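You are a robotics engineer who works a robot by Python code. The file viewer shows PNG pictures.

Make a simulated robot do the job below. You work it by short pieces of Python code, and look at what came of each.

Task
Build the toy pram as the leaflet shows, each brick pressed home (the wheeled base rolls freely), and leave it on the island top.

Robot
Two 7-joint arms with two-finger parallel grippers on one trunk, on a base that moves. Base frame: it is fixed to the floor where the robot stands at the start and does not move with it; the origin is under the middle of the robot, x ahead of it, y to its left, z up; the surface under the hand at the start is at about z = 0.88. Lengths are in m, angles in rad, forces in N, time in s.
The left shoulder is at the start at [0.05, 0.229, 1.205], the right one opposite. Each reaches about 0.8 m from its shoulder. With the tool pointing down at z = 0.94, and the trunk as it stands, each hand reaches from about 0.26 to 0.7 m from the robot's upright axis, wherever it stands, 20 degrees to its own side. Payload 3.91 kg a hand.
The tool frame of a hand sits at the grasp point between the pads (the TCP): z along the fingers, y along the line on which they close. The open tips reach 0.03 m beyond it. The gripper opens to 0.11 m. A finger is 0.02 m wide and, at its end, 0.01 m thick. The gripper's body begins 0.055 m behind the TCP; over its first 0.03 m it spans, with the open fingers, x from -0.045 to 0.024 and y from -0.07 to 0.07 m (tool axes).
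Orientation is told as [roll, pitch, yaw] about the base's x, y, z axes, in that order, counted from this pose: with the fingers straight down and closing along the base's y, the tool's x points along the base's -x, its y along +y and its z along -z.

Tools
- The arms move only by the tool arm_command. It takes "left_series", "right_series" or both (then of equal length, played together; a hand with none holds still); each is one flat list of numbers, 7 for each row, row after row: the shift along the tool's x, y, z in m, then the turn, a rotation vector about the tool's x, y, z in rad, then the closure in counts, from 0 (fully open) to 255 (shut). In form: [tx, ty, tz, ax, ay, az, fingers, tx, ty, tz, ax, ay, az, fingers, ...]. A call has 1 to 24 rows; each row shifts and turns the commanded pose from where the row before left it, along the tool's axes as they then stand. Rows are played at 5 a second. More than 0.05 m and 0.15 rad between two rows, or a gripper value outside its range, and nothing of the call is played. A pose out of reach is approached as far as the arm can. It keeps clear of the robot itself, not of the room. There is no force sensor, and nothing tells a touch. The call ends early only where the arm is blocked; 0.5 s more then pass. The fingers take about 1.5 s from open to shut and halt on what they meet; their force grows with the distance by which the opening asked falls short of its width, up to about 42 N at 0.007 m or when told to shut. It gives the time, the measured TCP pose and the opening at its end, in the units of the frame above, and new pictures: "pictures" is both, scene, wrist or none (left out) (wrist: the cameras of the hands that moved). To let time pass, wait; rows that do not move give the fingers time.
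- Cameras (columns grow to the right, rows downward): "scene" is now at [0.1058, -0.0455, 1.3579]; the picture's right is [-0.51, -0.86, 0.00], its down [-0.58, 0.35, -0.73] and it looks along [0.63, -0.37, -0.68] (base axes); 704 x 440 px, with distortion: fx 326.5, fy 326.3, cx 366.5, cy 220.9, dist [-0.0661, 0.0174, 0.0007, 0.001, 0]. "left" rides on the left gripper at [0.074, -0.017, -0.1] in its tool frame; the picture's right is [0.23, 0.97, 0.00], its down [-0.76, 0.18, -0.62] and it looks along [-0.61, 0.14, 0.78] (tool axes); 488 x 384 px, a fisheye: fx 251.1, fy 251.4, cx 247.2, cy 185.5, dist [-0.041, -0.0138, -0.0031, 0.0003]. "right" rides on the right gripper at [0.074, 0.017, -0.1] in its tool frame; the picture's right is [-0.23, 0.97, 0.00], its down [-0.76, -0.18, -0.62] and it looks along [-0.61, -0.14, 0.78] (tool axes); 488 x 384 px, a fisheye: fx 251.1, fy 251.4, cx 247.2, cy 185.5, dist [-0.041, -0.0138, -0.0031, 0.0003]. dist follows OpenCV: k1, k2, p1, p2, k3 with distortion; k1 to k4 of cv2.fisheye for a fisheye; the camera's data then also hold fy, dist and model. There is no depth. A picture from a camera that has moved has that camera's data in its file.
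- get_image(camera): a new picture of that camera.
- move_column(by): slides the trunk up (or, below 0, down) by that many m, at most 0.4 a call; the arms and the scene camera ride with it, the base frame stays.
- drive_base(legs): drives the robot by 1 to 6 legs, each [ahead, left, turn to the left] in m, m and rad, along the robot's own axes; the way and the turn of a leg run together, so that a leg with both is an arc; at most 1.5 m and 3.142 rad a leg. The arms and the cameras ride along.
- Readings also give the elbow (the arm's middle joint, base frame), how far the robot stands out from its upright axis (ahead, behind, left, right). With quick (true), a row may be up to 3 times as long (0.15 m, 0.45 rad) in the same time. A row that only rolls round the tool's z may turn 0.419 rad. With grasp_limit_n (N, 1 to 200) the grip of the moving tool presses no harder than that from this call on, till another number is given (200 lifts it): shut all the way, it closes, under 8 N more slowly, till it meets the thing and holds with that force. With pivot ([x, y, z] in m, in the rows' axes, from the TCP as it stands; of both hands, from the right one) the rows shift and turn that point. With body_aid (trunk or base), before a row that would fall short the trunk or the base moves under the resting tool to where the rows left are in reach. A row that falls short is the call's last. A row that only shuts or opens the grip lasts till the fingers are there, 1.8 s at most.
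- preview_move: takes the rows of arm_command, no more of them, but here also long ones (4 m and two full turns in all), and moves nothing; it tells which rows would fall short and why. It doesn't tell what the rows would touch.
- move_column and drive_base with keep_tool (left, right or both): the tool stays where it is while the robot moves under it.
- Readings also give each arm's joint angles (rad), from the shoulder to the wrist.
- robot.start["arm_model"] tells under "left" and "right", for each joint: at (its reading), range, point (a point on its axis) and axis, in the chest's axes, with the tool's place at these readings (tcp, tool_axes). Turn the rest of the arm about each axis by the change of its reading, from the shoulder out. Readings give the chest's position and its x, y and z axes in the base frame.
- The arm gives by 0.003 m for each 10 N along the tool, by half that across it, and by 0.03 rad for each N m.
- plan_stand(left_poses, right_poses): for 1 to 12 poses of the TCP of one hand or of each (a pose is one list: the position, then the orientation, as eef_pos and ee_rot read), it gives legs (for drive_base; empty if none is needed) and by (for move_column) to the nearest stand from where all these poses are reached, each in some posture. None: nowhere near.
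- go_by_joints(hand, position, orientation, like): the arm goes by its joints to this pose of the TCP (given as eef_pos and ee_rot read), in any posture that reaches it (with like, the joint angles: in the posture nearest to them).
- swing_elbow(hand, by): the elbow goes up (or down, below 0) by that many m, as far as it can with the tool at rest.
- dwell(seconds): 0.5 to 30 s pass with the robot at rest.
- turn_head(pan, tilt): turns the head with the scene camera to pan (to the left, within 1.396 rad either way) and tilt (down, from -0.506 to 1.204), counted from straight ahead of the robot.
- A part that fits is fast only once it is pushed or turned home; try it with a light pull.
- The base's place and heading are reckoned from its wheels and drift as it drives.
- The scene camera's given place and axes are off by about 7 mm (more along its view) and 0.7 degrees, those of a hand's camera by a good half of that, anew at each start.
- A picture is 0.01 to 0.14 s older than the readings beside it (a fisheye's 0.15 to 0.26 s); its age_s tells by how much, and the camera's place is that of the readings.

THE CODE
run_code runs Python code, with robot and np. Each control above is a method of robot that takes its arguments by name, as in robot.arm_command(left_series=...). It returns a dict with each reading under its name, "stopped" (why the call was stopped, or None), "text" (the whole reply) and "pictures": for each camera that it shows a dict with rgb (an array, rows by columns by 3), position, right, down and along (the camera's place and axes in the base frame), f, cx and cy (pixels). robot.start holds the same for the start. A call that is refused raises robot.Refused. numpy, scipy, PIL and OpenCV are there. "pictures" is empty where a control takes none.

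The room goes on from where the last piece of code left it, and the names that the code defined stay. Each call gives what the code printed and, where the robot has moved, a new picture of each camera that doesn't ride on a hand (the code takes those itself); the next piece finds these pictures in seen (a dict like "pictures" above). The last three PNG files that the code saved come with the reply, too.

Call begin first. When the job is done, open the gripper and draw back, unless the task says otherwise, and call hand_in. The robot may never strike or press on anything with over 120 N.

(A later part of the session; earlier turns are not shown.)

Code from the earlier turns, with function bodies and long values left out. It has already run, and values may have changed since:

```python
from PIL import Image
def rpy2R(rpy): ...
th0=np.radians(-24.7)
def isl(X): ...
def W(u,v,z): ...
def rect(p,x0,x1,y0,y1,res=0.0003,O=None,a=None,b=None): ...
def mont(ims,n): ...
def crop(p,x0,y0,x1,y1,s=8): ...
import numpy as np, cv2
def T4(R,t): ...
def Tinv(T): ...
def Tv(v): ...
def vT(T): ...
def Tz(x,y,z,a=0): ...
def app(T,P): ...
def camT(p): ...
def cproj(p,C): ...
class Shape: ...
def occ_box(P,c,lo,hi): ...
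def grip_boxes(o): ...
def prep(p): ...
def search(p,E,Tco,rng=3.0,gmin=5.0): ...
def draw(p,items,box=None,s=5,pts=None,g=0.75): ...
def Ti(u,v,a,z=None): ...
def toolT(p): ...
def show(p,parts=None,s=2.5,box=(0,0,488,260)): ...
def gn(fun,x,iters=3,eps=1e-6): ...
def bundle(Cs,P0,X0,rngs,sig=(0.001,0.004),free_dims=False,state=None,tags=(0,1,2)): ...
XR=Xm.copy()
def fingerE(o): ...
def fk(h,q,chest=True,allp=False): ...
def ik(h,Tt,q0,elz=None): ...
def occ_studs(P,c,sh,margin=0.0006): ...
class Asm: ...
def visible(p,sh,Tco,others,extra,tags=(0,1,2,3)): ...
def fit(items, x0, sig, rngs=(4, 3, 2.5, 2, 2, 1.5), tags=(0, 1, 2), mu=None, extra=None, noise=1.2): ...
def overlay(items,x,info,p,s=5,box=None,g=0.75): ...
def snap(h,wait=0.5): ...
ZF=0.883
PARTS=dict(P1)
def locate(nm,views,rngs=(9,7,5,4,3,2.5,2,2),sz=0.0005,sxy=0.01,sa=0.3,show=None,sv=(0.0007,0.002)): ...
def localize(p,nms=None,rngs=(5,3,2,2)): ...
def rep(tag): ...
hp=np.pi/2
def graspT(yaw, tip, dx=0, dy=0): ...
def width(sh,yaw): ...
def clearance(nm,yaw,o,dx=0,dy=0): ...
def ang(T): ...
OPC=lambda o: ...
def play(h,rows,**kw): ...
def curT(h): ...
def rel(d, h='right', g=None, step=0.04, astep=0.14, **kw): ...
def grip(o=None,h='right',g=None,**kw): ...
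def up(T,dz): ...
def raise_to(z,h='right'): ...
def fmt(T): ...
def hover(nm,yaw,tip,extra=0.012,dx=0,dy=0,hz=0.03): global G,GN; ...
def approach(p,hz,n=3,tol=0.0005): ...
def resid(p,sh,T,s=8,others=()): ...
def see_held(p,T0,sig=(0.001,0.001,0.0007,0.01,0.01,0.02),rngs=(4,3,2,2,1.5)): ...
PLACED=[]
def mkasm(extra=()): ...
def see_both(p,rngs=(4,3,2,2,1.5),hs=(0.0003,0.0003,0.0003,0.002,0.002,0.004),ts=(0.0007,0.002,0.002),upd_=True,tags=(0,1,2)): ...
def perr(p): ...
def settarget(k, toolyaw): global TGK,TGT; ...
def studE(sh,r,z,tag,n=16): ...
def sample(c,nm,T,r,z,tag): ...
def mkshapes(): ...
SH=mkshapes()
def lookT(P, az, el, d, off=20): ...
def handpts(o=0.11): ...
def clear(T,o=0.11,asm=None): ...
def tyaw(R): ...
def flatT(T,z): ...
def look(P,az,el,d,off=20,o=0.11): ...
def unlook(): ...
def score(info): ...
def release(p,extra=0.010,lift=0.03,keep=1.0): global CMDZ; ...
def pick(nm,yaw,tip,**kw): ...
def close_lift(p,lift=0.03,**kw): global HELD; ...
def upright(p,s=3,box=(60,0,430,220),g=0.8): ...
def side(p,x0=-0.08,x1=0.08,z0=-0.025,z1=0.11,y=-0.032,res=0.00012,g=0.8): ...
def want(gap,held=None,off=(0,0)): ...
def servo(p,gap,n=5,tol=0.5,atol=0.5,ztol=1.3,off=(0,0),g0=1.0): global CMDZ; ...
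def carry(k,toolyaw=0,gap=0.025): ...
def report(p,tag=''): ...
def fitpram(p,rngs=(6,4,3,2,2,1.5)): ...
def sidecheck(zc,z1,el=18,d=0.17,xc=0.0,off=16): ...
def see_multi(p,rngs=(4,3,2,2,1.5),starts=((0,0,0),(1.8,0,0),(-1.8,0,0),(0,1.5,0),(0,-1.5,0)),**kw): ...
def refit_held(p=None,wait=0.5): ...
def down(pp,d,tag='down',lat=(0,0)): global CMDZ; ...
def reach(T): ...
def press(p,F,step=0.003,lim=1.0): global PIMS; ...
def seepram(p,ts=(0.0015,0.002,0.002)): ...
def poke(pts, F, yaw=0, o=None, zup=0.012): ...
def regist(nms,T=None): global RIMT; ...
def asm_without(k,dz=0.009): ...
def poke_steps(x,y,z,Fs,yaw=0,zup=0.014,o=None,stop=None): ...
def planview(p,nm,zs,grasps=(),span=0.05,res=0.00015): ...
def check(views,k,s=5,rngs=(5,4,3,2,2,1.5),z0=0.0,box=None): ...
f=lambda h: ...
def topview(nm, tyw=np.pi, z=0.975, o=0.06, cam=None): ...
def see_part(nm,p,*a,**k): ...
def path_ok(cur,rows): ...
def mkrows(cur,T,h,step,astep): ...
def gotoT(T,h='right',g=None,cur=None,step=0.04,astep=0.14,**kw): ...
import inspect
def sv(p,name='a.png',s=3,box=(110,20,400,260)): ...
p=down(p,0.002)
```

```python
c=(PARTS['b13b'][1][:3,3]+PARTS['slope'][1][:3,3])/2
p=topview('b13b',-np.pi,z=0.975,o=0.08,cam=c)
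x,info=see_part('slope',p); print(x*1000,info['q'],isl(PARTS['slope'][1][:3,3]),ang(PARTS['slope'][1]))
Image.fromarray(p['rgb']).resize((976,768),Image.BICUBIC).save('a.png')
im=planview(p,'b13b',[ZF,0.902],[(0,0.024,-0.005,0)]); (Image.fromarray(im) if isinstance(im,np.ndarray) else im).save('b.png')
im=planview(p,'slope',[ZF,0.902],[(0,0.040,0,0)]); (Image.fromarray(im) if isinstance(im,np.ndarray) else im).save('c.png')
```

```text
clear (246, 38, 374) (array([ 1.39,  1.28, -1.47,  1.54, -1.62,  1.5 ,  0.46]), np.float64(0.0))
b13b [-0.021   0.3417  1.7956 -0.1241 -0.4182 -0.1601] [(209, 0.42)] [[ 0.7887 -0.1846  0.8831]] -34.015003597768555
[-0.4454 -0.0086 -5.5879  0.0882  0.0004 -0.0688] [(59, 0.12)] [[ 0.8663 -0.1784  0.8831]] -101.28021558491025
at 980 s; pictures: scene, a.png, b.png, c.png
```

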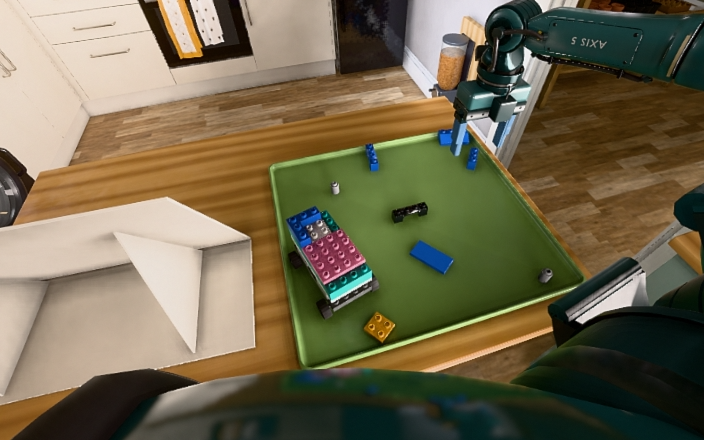

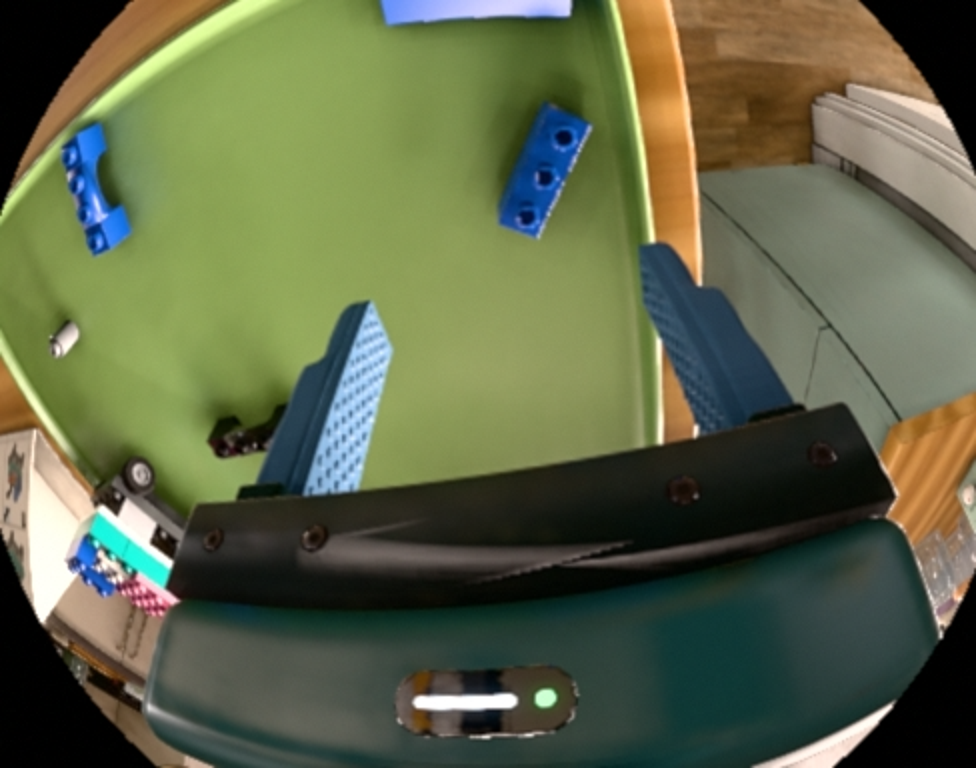

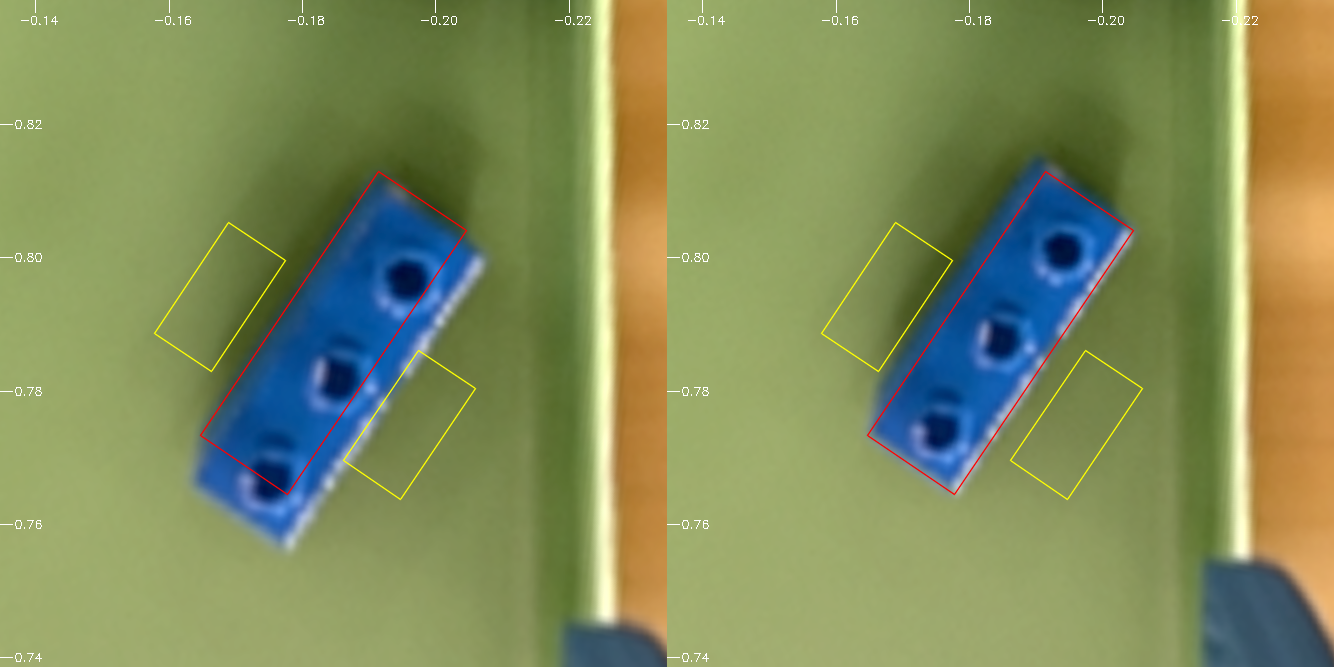

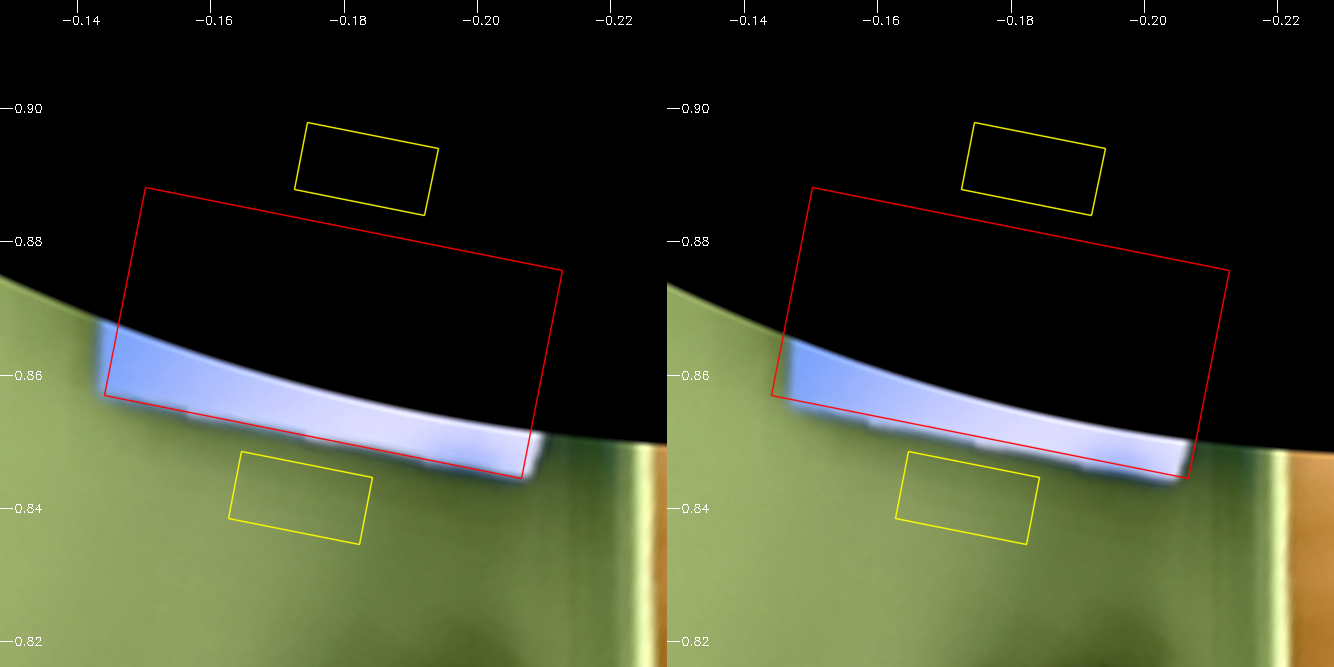

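```python
R=rpy2R([0,0,th0-np.pi]); c=W(0.895,-0.18,0.9); t=c-R@np.array([0.060,0.013,0]); t[2]=0.975; T=T4(R,t); print(reach(T))
gotoT(T); p=snap('right'); x,info=see_part('slope',p); print(x*1000,info['q'],isl(PARTS['slope'][1][:3,3]),ang(PARTS['slope'][1]))
Tc=p['toolf']@XR; p['position']=Tc[:3,3]; p['right'],p['down'],p['along']=Tc[:3,:3].T
pslope=p
Image.fromarray(p['rgb']).resize((976,768),Image.BICUBIC).save('a.png')
im=planview(p,'slope',[ZF,0.902],[(0,0.040,0,0)]); (Image.fromarray(im) if isinstance(im,np.ndarray) else im).save('c.png')
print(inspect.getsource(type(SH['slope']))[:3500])
```

```text
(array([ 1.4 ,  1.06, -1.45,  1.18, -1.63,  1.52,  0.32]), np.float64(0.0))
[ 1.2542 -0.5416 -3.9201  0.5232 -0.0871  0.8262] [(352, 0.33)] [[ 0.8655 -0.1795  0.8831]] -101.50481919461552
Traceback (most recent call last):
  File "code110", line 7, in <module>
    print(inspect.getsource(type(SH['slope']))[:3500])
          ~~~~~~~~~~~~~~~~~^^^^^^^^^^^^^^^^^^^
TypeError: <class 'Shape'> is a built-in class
at 981 s; pictures: scene, a.png, c.png
```

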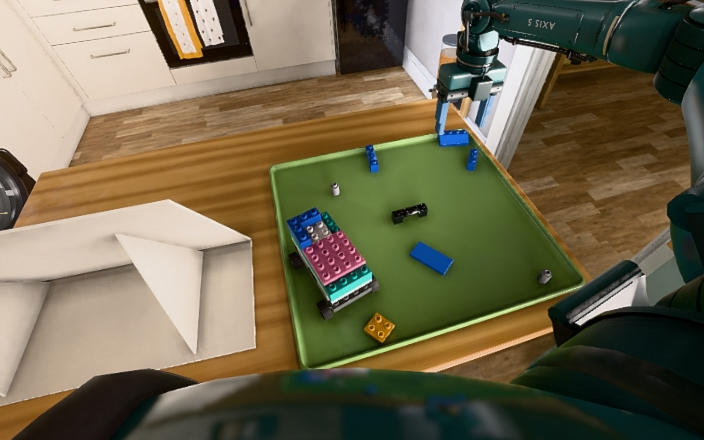

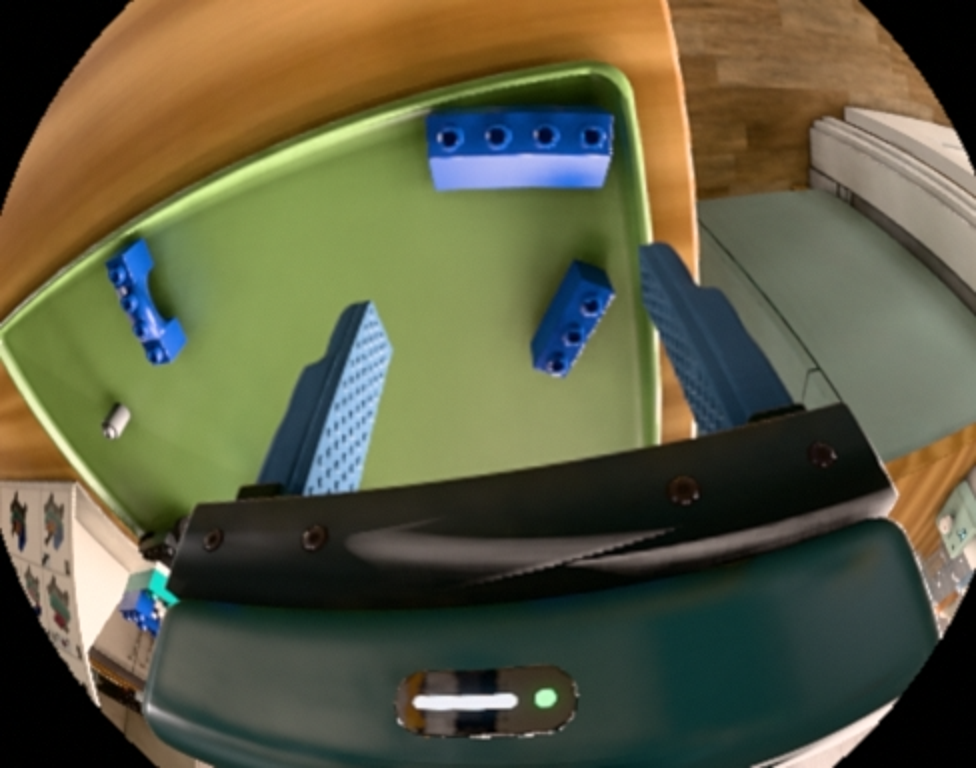

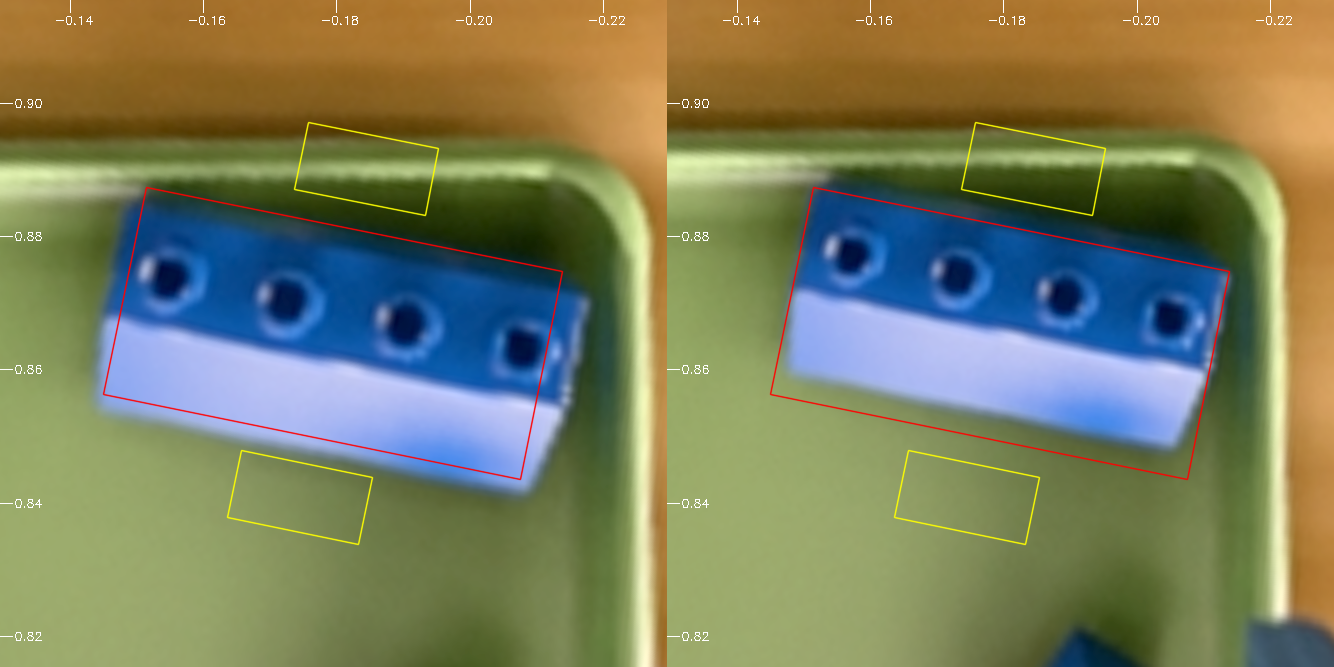

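```python
p=pick('b13b',0,0.013,extra=0.010,dx=-0.005,hz=0.03)
sv(p)
```

```text
part shift [ 0.1799 -2.3719 -3.8345  0.0146  0.5368 -0.0413] [(174, 0.35)] open 0.026 to grasp mm [-0.23 -0.03 29.13]  deg [-0.46  0.01  0.05] q [1.517, 1.232, -1.714, 1.422, -1.562, 1.381, -2.154]
 left mm [-0.16  0.87  0.61]  deg [ 0.07 -0.14  0.29] [(169, 0.32)]
 left mm [ 0.36 -0.48 -0.05]  deg [ 0.09 -0.1  -0.05] [(168, 0.28)]
at 991 s; pictures: scene, a.png
```

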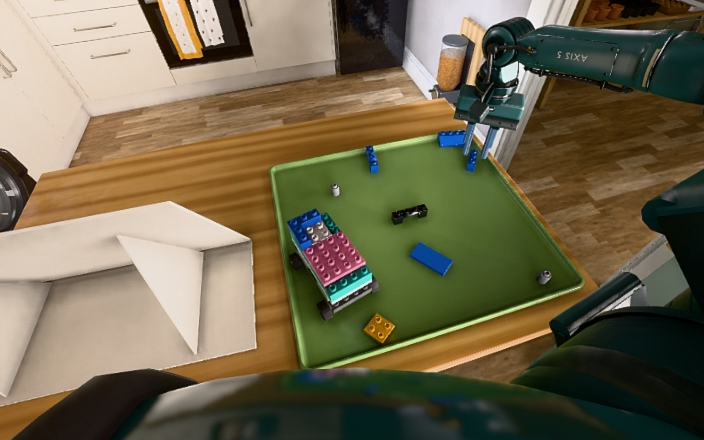

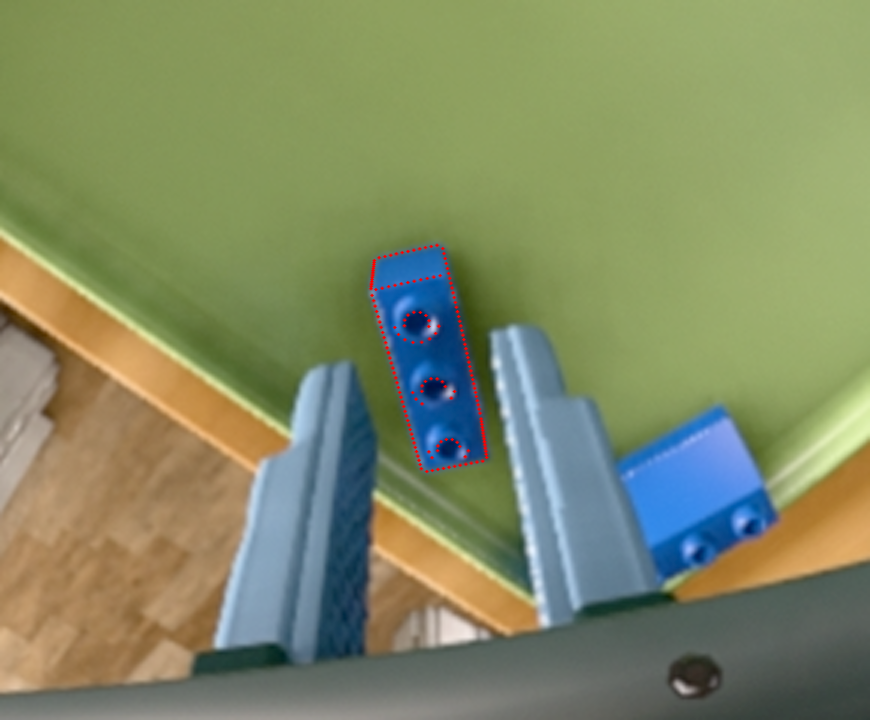

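```python
p=approach(p,0.0,n=2,tol=0.0008)
p=close_lift(p,0.025)
sv(p)
```

```text
left mm [ 0.22  0.71 -0.47]  deg [ 0.18 -0.19  0.01] [(168, 0.28)]
opening 0.0142
held: shift [-0.01 -0.14 -0.03 -0.12  0.84  2.97] [(90, 0.38)] 
 vs nominal mm [ 0.2  -0.01 -0.44]  deg [ 0.19 -0.14 -0.17] open 0.0142
at 994 s; pictures: scene, a.png
```

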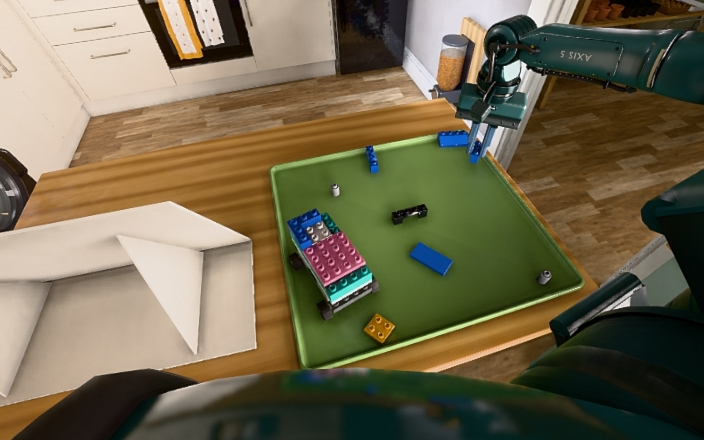

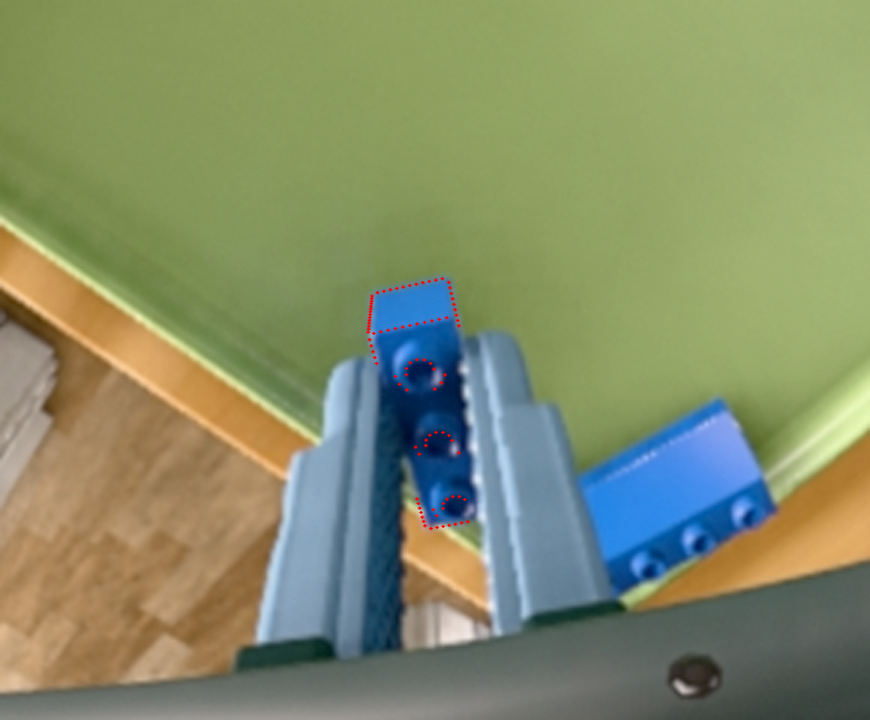

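```python
p=carry('b13R',0,0.034)
p=servo(p,0.026,n=3,off=(1.2,-1.2))
p=servo(p,0.015,n=2,off=(1.2,-1.2),g0=0.7)
p=servo(p,0.0088,n=3,off=(1.0,-0.7),g0=0.7)
sv(p)
```

```text
yaw off wish 0.2
refit held [ 0.14  0.24 -0.54 -0.15  0.33  1.05] [(83, 0.32)] mm [0.05 0.23 0.1 ]  deg [ 0.2  -0.12 -0.23] 0.0142
carry err mm [ 0.57  2.58 30.06] deg [ 0.02  0.16 -0.11] [(672, 0.31), (86, 0.33)] pram d [-1.2 -0.8 -1.6  1.7] held d [ 0.  0. -0.]
[1.644, 0.724, -1.595, 2.014, -1.506, 1.567, -1.93]
servo err mm [ 1.27 -0.65 25.46] deg [-0.12  0.21 -0.18] [(652, 0.31), (83, 0.28)] pram d [ 0.6 -2.1  0.4  1.8] held d [-0.   0.1 -0. ]
servo err mm [ 1.27 -0.59 25.43] deg [-0.12  0.21 -0.17] [(658, 0.31), (84, 0.26)] pram d [ 0.  -0.1 -0.   1.9] held d [-0.  0. -0.]
servo err mm [ 0.85 -1.24 26.62] deg [ 0.08 -0.54 -0.1 ] [(666, 0.3), (83, 0.3)] pram d [-0.5  1.  -0.3  1.6] held d [-0.   0.1 -0. ]
servo err mm [ 1.86 -1.8  13.87] deg [-0.03  0.24  0.41] [(632, 0.35), (81, 0.24)] pram d [-0.4  0.9  0.7  2. ] held d [ 0.   0.1 -0. ]
servo err mm [ 1.05 -1.37 14.87] deg [-0.05  0.13 -0.08] [(639, 0.33), (82, 0.19)] pram d [ 1.1 -0.2 -0.5  1.6] held d [ 0.   0.1 -0. ]
servo err mm [ 1.53 -0.42  9.19] deg [ 0.    0.19 -0.06] [(612, 0.37), (82, 0.29)] pram d [-0.5  1.1 -0.3  2.1] held d [ 0. -0. -0.]
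servo err mm [ 0.69 -0.6   9.28] deg [ 0.08 -0.26 -0.06] [(609, 0.31), (82, 0.28)] pram d [-0.1 -0.3 -0.4  1.9] held d [-0.  0. -0.]
at 1007 s; pictures: scene, a.png
```

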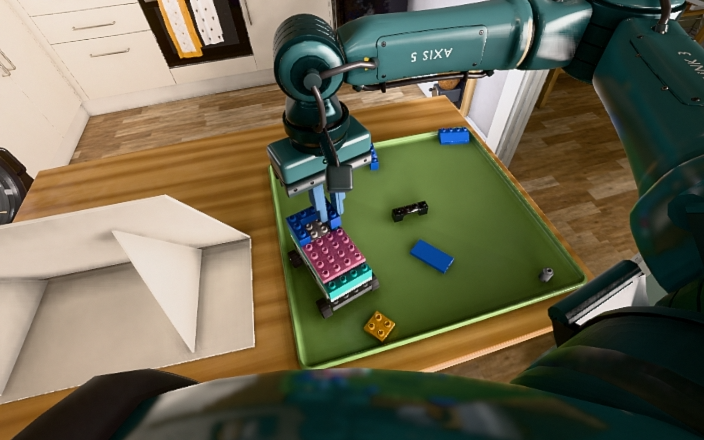

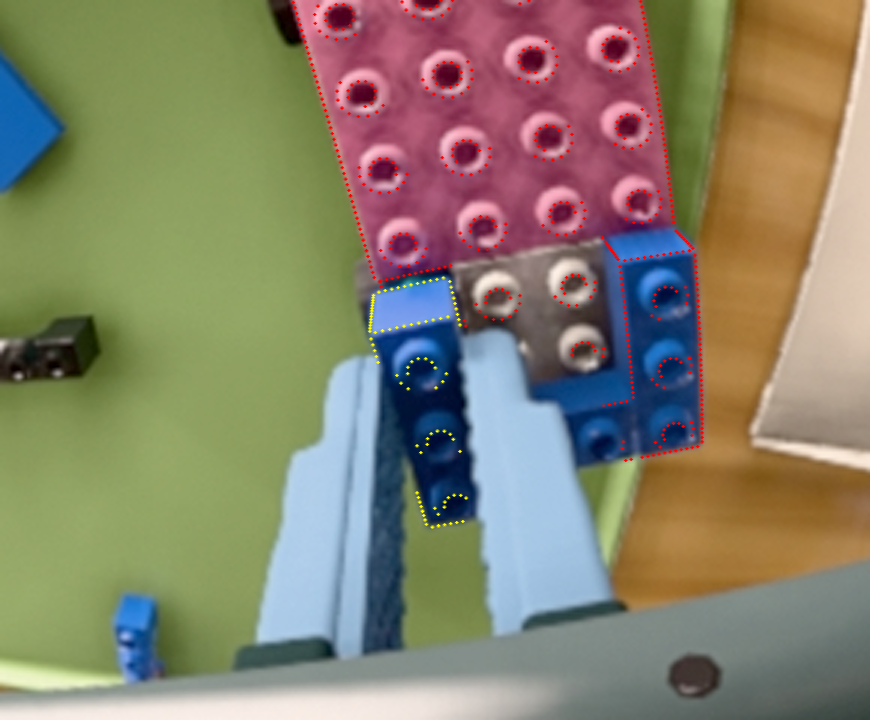

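```python
p=servo(p,0.0053,n=4,off=(0.45,0.0),g0=0.7,tol=0.4,ztol=0.8)
e=perr(p)
if np.abs(e[:2]-[0.45,0]).max()<0.5:
    p=down(p,0.0025); p=down(p,0.0025)
sv(p)
```

```text
servo err mm [ 0.73 -0.51  5.05] deg [-0.01 -0.22 -0.08] [(598, 0.35), (63, 0.42)] pram d [-0.8 -0.7 -0.6  2.5] held d [0.1 0.  0. ]
servo err mm [ 0.83 -0.53  5.21] deg [-0.01 -0.23 -0.09] [(596, 0.33), (62, 0.38)] pram d [ 0.1 -0.1  0.1  2.5] held d [0.1 0.  0. ]
servo err mm [ 0.79 -0.54  5.17] deg [-0.01 -0.22 -0.09] [(596, 0.36), (62, 0.37)] pram d [0.  0.  0.  2.4] held d [0.1 0.  0. ]
servo err mm [ 0.49 -0.12  5.19] deg [-0.08  0.23  0.25] [(577, 0.35), (62, 0.36)] pram d [ 0.5 -0.2  1.4  1.5] held d [0.1 0.  0. ]
down cmd 2.7 F~1 z 1005.8 err [0.61 0.1  3.11] [-0.09  0.09  0.38] [(586, 0.33), (59, 0.4)] held [-5.3  0.1 43.1]
down cmd 0.2 F~8 z 1005.5 err [0.57 0.17 2.58] [-0.07 -0.05  0.37] [(582, 0.32), (61, 0.33)] held [-5.3  0.1 43.1]
at 1013 s; pictures: scene, a.png
```

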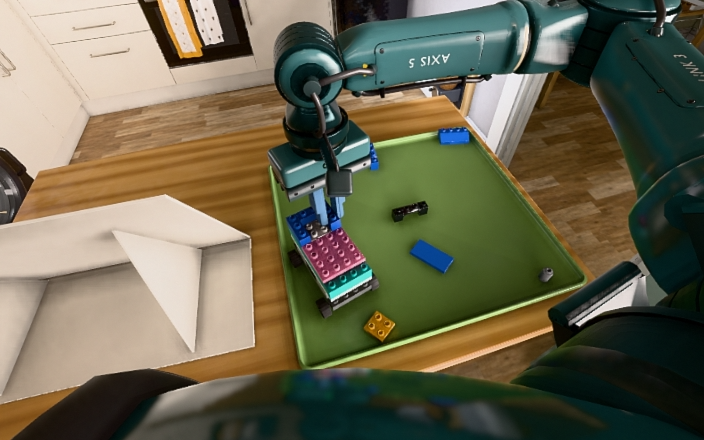

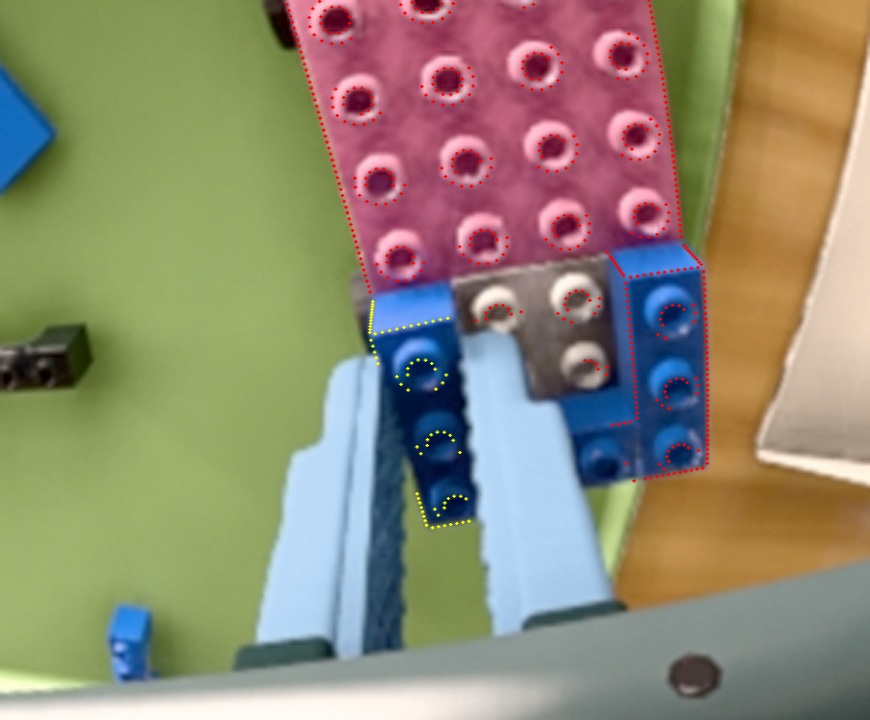

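```python
p=down(p,0.0025)
p=down(p,0.0025)
p=down(p,0.0025)
sv(p)
```

```text
down cmd -2.3 F~12 z 1004.7 err [0.63 0.16 1.25] [-0.09 -0.16  0.36] [(575, 0.33), (60, 0.39)] held [-5.3  0.1 43.1]
down cmd -4.8 F~15 z 1002.5 err [ 0.67  0.17 -0.34] [-0.12 -0.18  0.37] [(584, 0.33), (60, 0.4)] held [-5.3  0.1 43.1]
down cmd -7.3 F~23 z 1002.5 err [ 0.62  0.19 -0.47] [-0.12 -0.54  0.33] [(573, 0.33), (60, 0.36)] held [-5.3  0.1 43.1]
at 1016 s; pictures: scene, a.png
```

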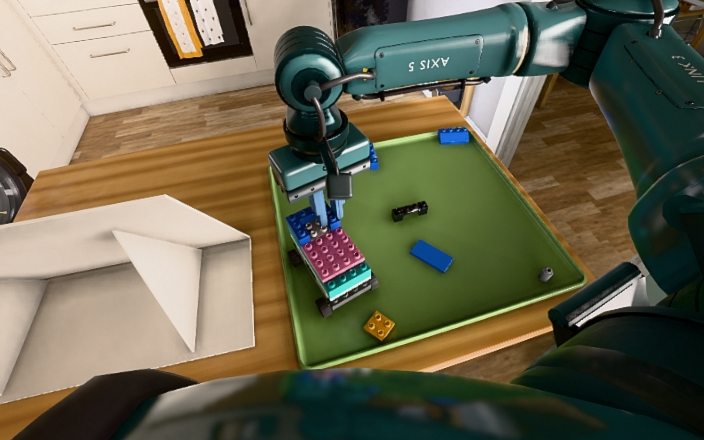

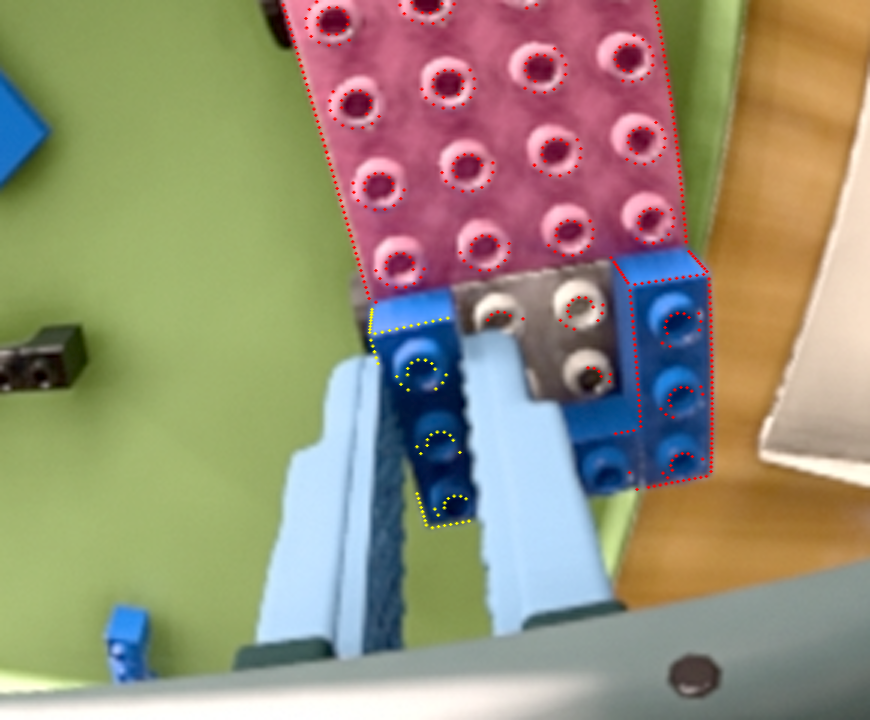

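```python
release(p,extra=0.007,lift=0.035)
PLACED.append('b13R'); ASM=mkasm()
v1=sidecheck(0.055,0.095,xc=0.02)
Image.fromarray(v1['rgb']).resize((976,768),Image.BICUBIC).save('a.png')
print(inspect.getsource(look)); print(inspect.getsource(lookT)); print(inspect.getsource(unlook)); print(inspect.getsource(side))
```

```text
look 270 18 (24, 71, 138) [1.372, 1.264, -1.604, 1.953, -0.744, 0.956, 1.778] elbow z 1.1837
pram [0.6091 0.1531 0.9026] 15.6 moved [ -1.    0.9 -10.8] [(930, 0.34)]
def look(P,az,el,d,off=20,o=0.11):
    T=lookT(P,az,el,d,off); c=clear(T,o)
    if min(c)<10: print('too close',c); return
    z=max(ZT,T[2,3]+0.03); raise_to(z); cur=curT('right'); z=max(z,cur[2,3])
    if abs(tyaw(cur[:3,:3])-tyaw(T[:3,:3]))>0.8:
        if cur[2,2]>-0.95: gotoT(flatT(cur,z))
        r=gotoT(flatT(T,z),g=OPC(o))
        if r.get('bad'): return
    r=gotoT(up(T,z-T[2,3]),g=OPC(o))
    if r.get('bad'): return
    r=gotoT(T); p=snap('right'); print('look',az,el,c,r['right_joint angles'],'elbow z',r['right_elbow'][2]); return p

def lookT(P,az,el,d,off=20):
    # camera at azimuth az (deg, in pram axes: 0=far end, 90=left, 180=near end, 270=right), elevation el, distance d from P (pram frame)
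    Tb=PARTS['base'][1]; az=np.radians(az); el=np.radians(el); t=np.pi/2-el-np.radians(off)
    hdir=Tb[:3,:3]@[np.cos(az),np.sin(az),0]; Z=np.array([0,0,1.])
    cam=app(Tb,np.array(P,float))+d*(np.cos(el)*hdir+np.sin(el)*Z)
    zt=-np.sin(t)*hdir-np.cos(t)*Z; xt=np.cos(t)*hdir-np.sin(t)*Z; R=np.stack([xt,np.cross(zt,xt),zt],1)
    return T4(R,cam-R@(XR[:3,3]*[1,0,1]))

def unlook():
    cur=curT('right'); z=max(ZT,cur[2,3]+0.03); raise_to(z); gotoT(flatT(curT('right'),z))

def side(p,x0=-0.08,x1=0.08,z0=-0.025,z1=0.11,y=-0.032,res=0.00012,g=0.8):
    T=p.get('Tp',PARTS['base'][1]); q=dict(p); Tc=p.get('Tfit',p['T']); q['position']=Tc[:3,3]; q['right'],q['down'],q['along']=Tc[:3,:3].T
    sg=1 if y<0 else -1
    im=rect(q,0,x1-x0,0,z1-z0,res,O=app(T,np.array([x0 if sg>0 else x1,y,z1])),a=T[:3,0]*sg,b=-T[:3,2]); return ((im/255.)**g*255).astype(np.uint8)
at 1033 s; pictures: scene, side.png, a.png
```

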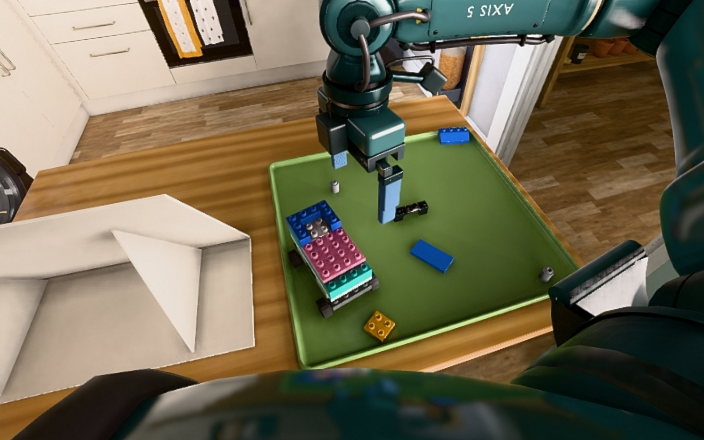

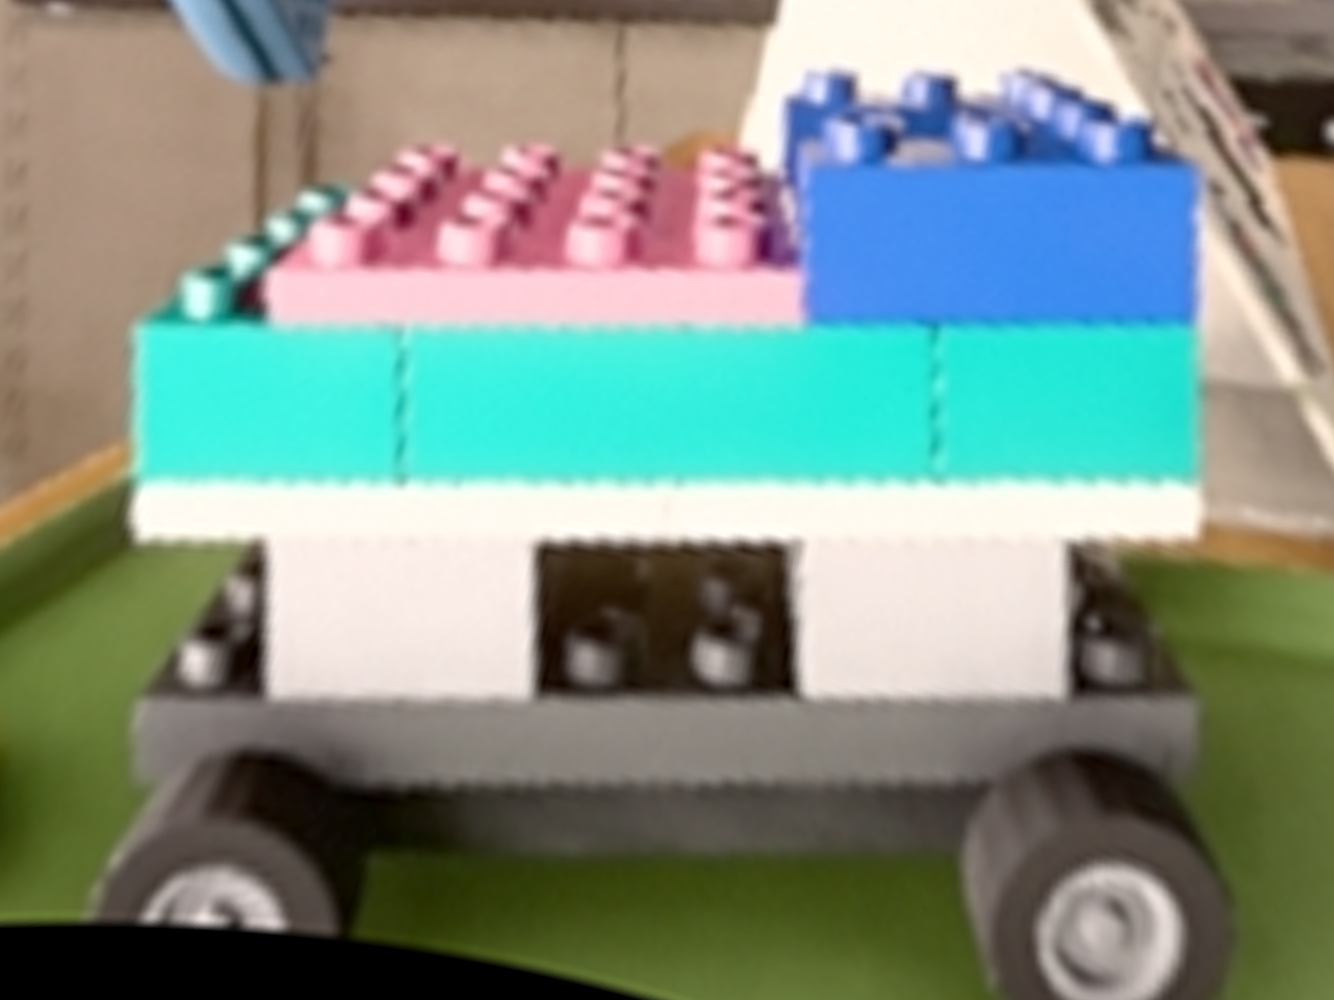

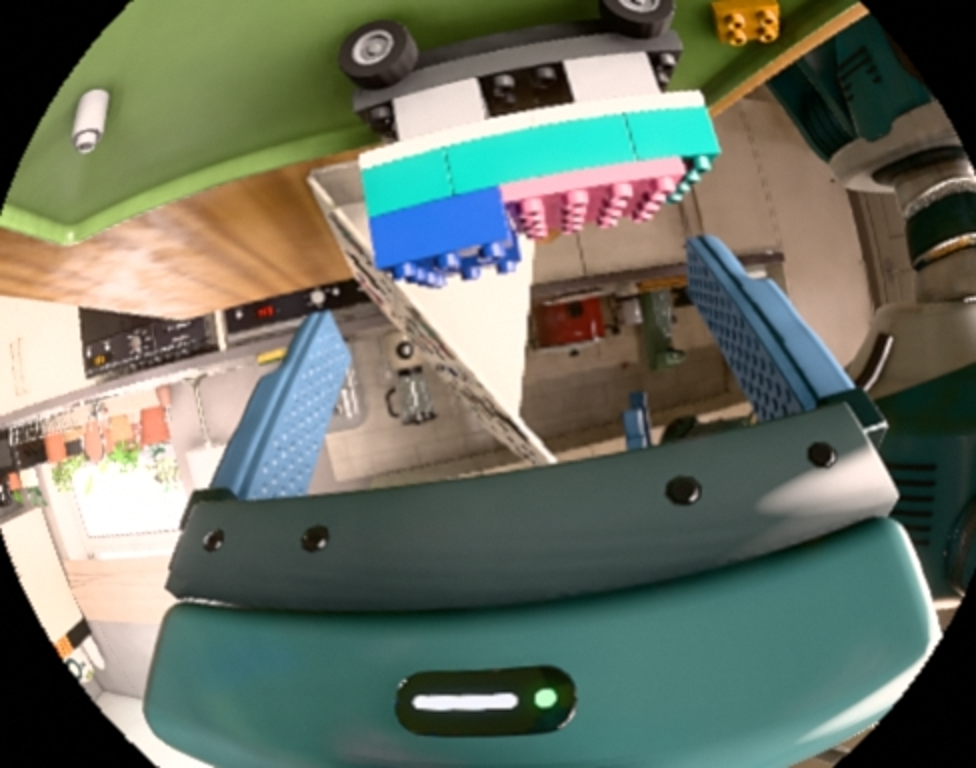

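```python
print(clear(lookT([0.064,0.0,0.06],355,25,0.18,16)),reach(lookT([0.064,0.0,0.06],355,25,0.18,16)))
v2=look([0.064,0.0,0.06],355,25,0.18,16)
if v2 is not None:
    fitpram(v2); unlook()
    def endv(p,x=0.064,y0=-0.05,y1=0.05,z0=0.0,z1=0.11,res=0.00012,g=0.8):
        T=p.get('Tp',PARTS['base'][1]); q=dict(p); Tc=p.get('Tfit',p['T']); q['position']=Tc[:3,3]; q['right'],q['down'],q['along']=Tc[:3,:3].T
        sg=1 if x>0 else -1
        im=rect(q,0,y1-y0,0,z1-z0,res,O=app(T,np.array([x,y0 if sg>0 else y1,z1])),a=T[:3,1]*sg,b=-T[:3,2]); return ((im/255.)**g*255).astype(np.uint8)
    Image.fromarray(endv(v2,z1=0.095)).save('a.png')
    for k in ('b13L','b13R','b12'): x,ims=check([v1,v2],k)
```

```text
(38, 96, 9) (array([ 1.67,  0.18, -2.03,  0.87, -0.69,  2.  ,  0.68]), np.float64(0.0001))
too close (38, 96, 9)
at 1033 s; pictures: none, as the robot has not moved
```

```python
def endv(p,x=0.064,y0=-0.05,y1=0.05,z0=0.0,z1=0.11,res=0.00012,g=0.8):
    T=p.get('Tp',PARTS['base'][1]); q=dict(p); Tc=p.get('Tfit',p['T']); q['position']=Tc[:3,3]; q['right'],q['down'],q['along']=Tc[:3,:3].T
    sg=1 if x>0 else -1
    im=rect(q,0,y1-y0,0,z1-z0,res,O=app(T,np.array([x,y0 if sg>0 else y1,z1])),a=T[:3,1]*sg,b=-T[:3,2]); return ((im/255.)**g*255).astype(np.uint8)
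print(clear(lookT([0.064,0.0,0.06],335,25,0.17,16)),reach(lookT([0.064,0.0,0.06],335,25,0.17,16)))
v2=look([0.064,0.0,0.06],335,25,0.17,16)
if v2 is not None:
    fitpram(v2); unlook()
    Image.fromarray(endv(v2,z1=0.095)).save('a.png')
    for k in ('b13L','b13R','b12'): x,ims=check([v1,v2],k)
```

```text
(30, 92, 39) (array([ 1.36,  0.43, -1.35,  1.1 , -1.02,  2.  ,  1.2 ]), np.float64(0.0))
look 335 25 (30, 92, 39) [1.464, 0.44, -1.569, 1.1, -0.881, 1.909, 1.136] elbow z 1.1778
pram [0.6079 0.1528 0.9026] 16.7 moved [-1.3  0.  18.7] [(1039, 0.33)]
b13L off mm [ 0.76 -0.81  0.28] deg [-1.89 -0.48 -0.97] sd [0.36 0.45 0.23] [1.21 0.6  0.8 ] [(896, 0.32), (52, 0.33), (960, 0.31), (88, 0.24)]
b13R off mm [-0.06 -0.1  -0.03] deg [-0.33 -0.29 -0.05] sd [0.24 0.23 0.15] [0.65 0.39 0.47] [(831, 0.32), (121, 0.29), (907, 0.34), (152, 0.21)]
b12 off mm [0.62 0.42 0.26] deg [ 0.46 -0.47 -0.5 ] sd [0.53 0.63 0.2 ] [0.86 1.2  1.53] [(912, 0.33), (39, 0.55), (991, 0.34), (83, 0.19)]
at 1042 s; pictures: scene, a.png
```

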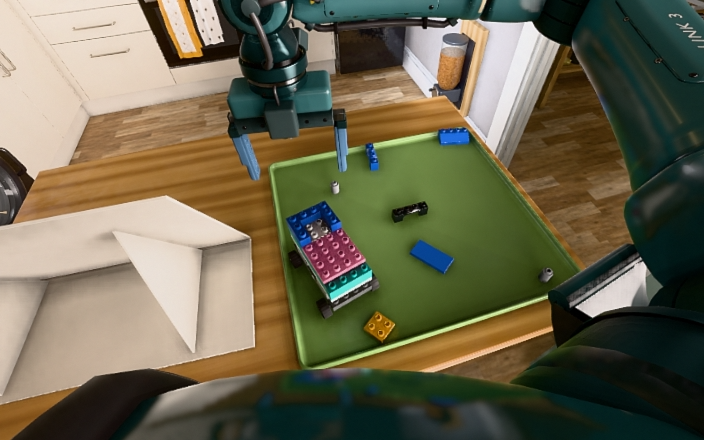

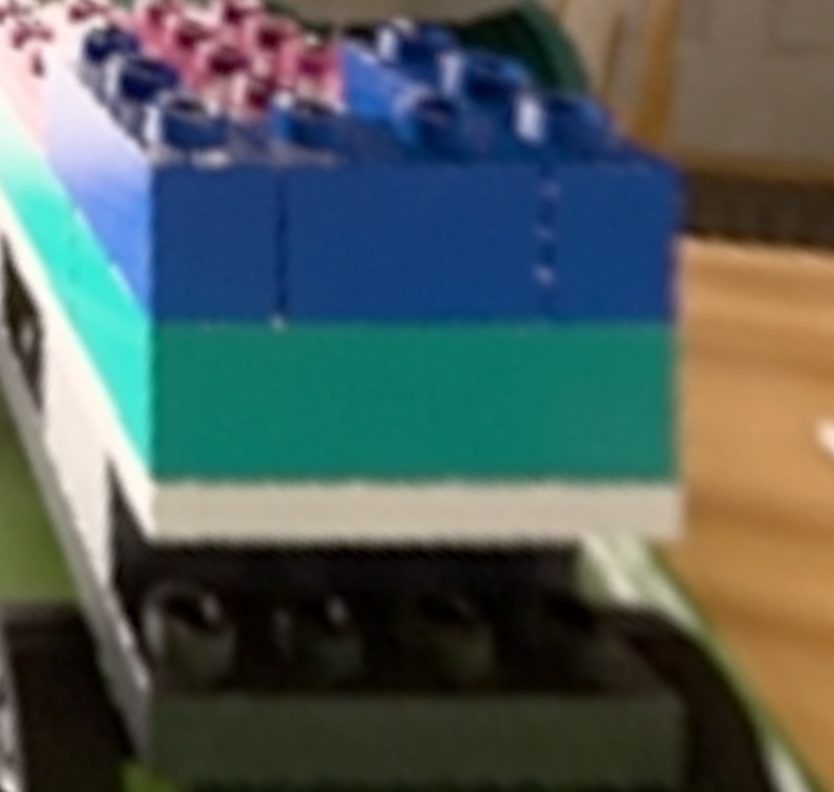

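```python
for y in (0,np.pi): print(y,reach(PARTS['barch'][1]@graspT(y,0.008)),clearance('barch',y,0.03))
for y in (hp,-hp): 
    T=PARTS['base'][1]@graspT(y,0.0752+0.008,0.024,0); print(y,reach(T),clear(T,0.016))
p=pick('barch',np.pi,0.008,extra=0.014,hz=0.03)
sv(p)
```

```text
0 (array([ 1.35,  0.71, -1.5 ,  1.17, -1.7 ,  1.44, -2.39]), np.float64(0.0)) (np.float64(22.7), 'rim')
3.141592653589793 (array([ 1.35,  0.71, -1.5 ,  1.17, -1.7 ,  1.44,  0.75]), np.float64(0.0)) (np.float64(22.7), 'rim')
1.5707963267948966 (array([ 1.46,  0.66, -1.46,  2.05, -1.62,  1.65,  2.86]), np.float64(0.0)) (4, 79, 56)
-1.5707963267948966 (array([ 1.46,  0.66, -1.46,  2.05, -1.62,  1.65, -0.28]), np.float64(0.0)) (4, 79, 7)
part shift [ 1.2725  2.0609 -7.0704  0.2015 -0.0052 -0.0341] [(176, 0.29)] open 0.0299 to grasp mm [ 1.42 -1.36 30.56]  deg [-0.   -0.13  0.28] q [1.527, 0.719, -1.723, 1.189, -1.534, 1.388, 0.764]
 left mm [0.09 0.19 0.75]  deg [-0.1  -0.04  0.27] [(171, 0.34)]
at 1046 s; pictures: scene, a.png
```

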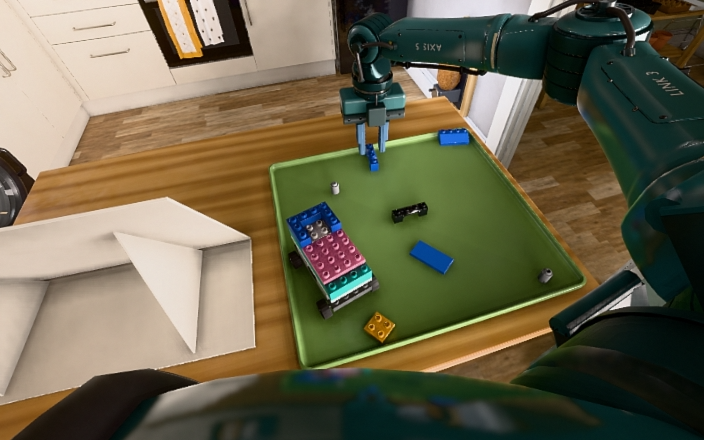

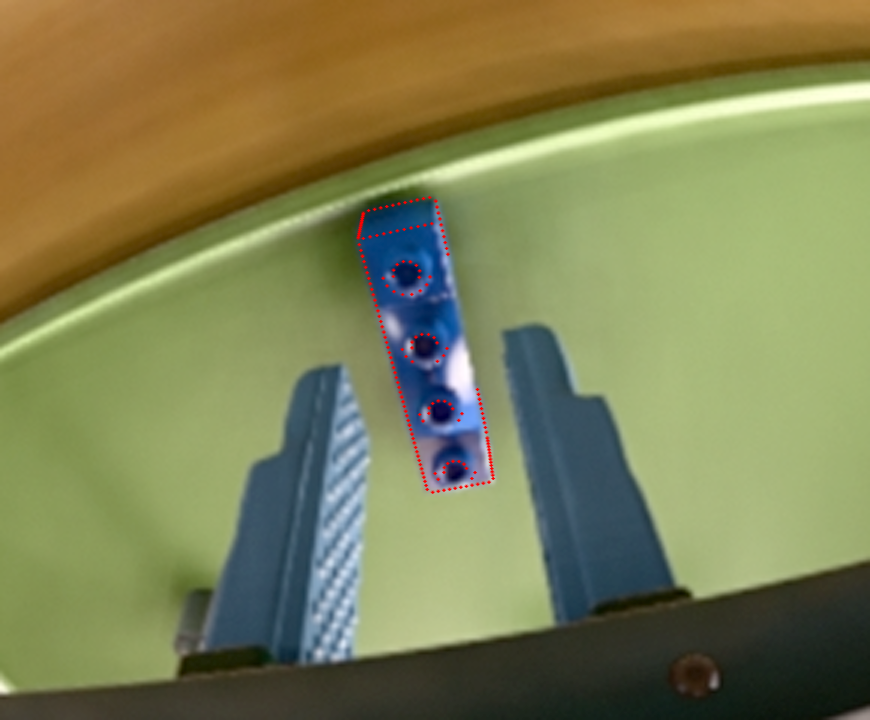

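```python
p=approach(p,0.0,n=2,tol=0.0008)
p=close_lift(p,0.03)
sv(p)
```

```text
left mm [0.   0.1  0.27]  deg [-0.08 -0.07 -0.26] [(171, 0.28)]
opening 0.0146
held: shift [ 0.03 -0.22  0.02 -0.52 -0.01 -5.53] [(120, 0.21)] 
 vs nominal mm [0.04 0.15 0.26]  deg [-0.11 -0.07  0.32] open 0.0146
at 1050 s; pictures: scene, a.png
```

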